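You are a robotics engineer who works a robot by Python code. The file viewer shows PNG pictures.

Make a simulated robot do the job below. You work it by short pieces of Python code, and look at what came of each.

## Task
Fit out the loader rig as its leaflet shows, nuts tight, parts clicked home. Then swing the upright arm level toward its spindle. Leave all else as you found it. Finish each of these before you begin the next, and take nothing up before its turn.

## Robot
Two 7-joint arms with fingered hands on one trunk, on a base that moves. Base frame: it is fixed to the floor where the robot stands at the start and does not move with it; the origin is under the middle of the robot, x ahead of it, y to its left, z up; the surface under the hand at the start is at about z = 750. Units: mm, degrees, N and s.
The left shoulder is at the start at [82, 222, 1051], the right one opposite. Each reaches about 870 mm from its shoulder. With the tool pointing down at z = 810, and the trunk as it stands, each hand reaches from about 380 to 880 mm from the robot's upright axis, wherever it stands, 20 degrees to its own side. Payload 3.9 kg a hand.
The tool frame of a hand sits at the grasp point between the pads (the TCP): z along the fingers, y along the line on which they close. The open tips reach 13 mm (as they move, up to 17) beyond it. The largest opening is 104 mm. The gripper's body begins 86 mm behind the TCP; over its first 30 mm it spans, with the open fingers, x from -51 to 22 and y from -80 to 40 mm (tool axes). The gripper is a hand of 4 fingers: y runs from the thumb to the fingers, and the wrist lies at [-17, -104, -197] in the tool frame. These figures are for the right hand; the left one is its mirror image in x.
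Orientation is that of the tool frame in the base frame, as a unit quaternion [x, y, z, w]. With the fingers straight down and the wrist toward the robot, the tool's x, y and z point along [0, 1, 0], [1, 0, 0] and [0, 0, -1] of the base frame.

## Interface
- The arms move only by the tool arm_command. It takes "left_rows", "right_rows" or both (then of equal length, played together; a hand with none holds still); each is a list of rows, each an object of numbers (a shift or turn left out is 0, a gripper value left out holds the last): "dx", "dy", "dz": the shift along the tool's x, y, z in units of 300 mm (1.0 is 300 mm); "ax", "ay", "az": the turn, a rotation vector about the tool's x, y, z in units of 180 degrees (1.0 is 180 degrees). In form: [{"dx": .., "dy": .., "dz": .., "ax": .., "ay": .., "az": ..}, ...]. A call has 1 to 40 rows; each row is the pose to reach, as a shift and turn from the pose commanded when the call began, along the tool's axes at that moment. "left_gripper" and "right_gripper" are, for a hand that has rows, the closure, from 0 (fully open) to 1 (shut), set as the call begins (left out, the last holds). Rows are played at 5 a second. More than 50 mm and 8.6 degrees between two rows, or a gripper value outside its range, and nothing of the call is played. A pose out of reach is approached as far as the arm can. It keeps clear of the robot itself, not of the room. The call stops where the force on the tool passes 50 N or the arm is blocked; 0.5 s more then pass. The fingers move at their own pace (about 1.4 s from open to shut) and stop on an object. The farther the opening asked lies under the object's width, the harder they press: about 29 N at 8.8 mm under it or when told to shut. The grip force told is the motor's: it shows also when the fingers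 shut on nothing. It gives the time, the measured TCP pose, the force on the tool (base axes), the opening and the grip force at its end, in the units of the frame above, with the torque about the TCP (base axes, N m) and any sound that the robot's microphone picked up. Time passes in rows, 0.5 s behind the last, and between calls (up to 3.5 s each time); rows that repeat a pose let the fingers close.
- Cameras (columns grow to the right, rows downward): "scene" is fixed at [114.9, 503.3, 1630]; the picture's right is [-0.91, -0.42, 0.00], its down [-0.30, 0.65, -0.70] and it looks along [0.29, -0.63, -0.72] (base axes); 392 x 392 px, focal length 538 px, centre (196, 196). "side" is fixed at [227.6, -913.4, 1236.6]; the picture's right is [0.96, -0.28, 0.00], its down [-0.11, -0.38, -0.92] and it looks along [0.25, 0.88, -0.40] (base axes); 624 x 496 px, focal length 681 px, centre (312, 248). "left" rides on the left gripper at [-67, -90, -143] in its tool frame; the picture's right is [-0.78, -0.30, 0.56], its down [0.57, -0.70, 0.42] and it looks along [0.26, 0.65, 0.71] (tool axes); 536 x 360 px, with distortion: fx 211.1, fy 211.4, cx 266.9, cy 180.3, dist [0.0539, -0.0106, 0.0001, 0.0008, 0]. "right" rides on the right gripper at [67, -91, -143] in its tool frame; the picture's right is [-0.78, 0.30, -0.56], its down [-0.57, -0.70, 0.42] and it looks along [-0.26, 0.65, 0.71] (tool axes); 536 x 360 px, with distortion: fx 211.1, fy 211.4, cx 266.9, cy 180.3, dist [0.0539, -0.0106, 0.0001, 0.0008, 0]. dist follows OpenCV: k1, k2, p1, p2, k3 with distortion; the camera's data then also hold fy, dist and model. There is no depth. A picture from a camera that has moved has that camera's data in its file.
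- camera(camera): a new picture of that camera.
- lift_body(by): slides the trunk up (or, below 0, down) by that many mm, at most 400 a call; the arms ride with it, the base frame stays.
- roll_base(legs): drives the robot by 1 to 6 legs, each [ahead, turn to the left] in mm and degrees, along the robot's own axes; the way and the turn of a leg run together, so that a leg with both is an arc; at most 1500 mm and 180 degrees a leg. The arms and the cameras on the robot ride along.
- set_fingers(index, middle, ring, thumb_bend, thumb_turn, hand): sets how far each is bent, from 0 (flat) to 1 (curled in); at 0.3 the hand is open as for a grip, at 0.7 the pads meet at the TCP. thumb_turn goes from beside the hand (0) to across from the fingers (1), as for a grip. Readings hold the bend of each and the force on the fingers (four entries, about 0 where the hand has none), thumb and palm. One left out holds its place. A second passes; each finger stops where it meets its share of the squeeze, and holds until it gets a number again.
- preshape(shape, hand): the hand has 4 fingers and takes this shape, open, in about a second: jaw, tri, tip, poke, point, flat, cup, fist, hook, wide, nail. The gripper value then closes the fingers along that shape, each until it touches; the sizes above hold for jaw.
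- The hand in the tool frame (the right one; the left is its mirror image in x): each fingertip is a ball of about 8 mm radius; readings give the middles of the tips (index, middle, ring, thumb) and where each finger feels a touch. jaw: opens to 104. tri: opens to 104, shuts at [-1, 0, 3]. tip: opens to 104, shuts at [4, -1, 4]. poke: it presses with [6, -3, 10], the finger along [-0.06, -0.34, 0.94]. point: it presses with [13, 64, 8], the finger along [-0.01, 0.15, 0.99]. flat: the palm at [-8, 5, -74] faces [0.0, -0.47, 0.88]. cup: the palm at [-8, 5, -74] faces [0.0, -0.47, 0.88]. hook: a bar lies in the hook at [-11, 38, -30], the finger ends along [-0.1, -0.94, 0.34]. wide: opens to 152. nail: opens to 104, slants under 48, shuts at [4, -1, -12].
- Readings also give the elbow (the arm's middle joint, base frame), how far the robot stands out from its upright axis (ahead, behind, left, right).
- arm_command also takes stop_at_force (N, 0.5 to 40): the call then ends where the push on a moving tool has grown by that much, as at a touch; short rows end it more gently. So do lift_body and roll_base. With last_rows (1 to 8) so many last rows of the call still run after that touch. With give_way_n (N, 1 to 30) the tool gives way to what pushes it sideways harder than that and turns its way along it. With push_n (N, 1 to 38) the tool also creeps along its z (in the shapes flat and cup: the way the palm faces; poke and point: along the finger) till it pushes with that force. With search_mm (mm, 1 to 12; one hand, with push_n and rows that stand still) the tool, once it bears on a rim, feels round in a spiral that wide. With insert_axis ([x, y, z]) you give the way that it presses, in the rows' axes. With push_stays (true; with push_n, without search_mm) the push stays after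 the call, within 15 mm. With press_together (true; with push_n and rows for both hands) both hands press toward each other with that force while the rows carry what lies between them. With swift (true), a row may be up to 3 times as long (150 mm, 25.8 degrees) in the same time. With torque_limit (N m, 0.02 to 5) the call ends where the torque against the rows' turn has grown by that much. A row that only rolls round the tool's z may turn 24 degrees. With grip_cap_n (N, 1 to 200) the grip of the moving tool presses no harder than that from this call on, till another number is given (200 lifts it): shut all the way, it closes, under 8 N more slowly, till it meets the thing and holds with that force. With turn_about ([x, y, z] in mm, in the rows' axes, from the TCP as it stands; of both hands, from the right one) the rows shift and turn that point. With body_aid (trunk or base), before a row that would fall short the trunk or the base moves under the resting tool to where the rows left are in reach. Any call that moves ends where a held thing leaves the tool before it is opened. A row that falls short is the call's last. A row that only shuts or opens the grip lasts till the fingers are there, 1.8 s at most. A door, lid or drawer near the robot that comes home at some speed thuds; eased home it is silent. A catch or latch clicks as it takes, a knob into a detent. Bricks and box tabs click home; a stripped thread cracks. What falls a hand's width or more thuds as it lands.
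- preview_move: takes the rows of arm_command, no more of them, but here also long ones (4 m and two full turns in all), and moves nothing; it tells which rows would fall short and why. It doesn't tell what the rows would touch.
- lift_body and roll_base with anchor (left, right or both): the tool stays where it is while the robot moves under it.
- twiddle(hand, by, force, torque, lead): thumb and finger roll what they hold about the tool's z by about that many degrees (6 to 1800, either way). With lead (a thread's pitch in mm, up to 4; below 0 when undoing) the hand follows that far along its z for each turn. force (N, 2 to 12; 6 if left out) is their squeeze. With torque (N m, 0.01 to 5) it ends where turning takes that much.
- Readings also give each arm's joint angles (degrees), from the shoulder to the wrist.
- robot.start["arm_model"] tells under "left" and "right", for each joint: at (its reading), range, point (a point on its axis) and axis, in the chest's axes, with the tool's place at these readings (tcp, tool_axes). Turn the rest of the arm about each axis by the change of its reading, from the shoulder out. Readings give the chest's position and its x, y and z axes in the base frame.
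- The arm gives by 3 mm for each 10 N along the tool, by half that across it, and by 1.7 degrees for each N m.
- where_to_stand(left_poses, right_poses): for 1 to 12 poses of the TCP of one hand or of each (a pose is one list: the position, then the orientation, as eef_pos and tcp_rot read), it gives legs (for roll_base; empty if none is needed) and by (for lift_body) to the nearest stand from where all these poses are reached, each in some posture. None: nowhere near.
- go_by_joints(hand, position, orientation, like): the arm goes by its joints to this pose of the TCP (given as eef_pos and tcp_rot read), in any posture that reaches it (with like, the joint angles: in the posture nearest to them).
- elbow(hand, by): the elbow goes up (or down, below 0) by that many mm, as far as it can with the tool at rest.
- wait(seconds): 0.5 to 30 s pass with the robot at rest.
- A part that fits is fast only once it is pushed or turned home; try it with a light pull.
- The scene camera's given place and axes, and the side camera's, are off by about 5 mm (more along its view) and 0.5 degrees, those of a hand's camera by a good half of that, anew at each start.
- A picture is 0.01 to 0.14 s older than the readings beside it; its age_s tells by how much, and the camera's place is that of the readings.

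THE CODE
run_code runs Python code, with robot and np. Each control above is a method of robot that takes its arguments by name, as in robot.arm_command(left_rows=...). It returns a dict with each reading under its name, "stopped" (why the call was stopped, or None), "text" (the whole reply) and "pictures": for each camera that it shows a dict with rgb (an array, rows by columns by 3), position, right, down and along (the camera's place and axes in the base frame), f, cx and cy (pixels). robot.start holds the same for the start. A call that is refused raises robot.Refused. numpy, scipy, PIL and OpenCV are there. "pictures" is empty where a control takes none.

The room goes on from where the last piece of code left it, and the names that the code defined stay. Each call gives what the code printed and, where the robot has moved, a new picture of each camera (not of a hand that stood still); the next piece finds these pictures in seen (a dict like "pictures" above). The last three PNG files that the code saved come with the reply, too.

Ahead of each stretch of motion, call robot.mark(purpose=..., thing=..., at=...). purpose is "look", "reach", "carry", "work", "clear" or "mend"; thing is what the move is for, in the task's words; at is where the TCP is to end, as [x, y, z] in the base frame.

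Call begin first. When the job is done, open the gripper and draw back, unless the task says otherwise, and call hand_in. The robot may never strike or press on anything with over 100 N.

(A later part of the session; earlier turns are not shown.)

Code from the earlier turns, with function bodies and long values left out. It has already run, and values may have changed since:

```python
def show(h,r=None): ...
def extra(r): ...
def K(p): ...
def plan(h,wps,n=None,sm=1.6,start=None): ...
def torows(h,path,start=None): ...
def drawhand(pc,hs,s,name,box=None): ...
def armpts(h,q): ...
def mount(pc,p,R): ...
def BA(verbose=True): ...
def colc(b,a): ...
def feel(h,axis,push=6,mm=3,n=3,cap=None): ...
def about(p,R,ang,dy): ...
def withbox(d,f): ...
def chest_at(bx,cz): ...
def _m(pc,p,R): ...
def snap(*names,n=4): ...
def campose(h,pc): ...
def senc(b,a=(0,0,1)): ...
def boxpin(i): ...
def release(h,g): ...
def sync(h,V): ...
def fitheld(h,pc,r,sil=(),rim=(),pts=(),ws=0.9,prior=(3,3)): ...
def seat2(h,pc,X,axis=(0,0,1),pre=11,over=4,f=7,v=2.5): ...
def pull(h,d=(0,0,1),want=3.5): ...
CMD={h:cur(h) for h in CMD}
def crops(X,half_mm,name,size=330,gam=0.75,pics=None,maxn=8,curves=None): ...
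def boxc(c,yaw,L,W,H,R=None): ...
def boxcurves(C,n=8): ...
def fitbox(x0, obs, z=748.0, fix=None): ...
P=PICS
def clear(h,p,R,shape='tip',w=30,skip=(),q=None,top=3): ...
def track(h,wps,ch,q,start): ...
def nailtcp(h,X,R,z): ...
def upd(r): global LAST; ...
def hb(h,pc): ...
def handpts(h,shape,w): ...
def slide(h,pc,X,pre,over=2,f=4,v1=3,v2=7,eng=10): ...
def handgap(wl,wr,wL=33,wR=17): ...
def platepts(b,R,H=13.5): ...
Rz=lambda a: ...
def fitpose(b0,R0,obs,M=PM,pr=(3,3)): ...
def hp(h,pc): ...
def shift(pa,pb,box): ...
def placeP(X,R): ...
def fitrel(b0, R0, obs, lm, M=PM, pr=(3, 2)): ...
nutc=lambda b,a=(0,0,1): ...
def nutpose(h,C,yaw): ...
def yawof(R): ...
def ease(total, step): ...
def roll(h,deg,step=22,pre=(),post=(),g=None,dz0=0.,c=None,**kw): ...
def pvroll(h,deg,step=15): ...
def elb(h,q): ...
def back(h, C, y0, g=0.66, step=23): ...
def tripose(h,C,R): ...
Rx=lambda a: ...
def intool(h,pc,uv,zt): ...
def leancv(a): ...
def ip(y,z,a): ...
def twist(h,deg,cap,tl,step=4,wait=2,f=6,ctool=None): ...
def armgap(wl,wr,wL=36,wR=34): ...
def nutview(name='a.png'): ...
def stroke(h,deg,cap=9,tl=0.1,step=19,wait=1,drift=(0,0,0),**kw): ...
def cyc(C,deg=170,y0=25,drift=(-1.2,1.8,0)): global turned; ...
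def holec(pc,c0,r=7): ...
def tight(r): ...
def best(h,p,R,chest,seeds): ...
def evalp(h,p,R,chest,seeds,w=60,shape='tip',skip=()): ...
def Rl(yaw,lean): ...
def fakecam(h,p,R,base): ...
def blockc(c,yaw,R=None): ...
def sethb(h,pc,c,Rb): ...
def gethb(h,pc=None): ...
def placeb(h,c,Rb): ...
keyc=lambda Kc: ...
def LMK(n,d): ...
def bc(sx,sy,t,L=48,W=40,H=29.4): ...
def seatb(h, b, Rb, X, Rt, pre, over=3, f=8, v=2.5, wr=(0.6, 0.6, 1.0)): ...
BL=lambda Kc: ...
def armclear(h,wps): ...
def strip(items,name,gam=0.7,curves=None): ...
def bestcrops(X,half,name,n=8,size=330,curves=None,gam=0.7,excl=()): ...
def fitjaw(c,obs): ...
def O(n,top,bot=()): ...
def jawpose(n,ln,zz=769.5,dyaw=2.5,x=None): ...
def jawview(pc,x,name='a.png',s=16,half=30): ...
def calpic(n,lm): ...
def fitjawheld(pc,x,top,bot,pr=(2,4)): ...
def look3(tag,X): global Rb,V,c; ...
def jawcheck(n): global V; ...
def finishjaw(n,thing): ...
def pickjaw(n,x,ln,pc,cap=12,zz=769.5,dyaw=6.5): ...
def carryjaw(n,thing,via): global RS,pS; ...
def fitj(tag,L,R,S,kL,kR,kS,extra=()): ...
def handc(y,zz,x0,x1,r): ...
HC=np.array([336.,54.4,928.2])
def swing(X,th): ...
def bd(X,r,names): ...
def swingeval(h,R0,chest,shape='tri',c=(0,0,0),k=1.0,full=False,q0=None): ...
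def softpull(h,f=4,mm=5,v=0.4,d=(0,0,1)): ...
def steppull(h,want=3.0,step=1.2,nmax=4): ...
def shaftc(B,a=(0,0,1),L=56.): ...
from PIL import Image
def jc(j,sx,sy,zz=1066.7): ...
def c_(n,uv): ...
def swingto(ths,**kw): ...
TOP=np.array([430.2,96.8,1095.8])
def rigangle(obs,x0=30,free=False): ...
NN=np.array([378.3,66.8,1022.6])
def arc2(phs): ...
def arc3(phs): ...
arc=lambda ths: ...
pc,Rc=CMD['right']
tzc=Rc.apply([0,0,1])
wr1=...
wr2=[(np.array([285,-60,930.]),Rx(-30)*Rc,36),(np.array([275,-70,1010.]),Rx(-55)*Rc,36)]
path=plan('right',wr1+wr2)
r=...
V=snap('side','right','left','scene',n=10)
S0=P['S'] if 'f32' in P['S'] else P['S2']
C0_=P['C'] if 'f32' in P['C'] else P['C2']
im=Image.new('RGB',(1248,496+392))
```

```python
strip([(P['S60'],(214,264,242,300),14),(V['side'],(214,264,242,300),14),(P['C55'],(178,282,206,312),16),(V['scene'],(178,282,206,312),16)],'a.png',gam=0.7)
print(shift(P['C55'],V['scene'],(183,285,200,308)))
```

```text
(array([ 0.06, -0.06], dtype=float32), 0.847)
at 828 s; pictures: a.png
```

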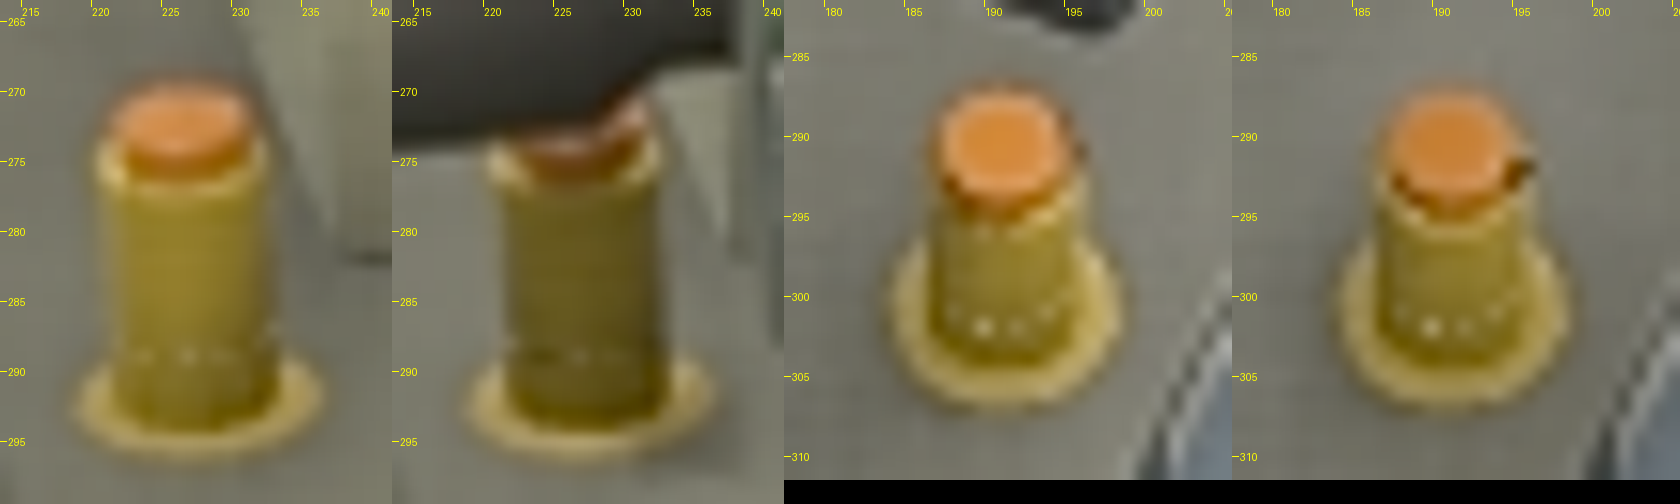

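Request:
hand_in()

```text
Handed in.
```

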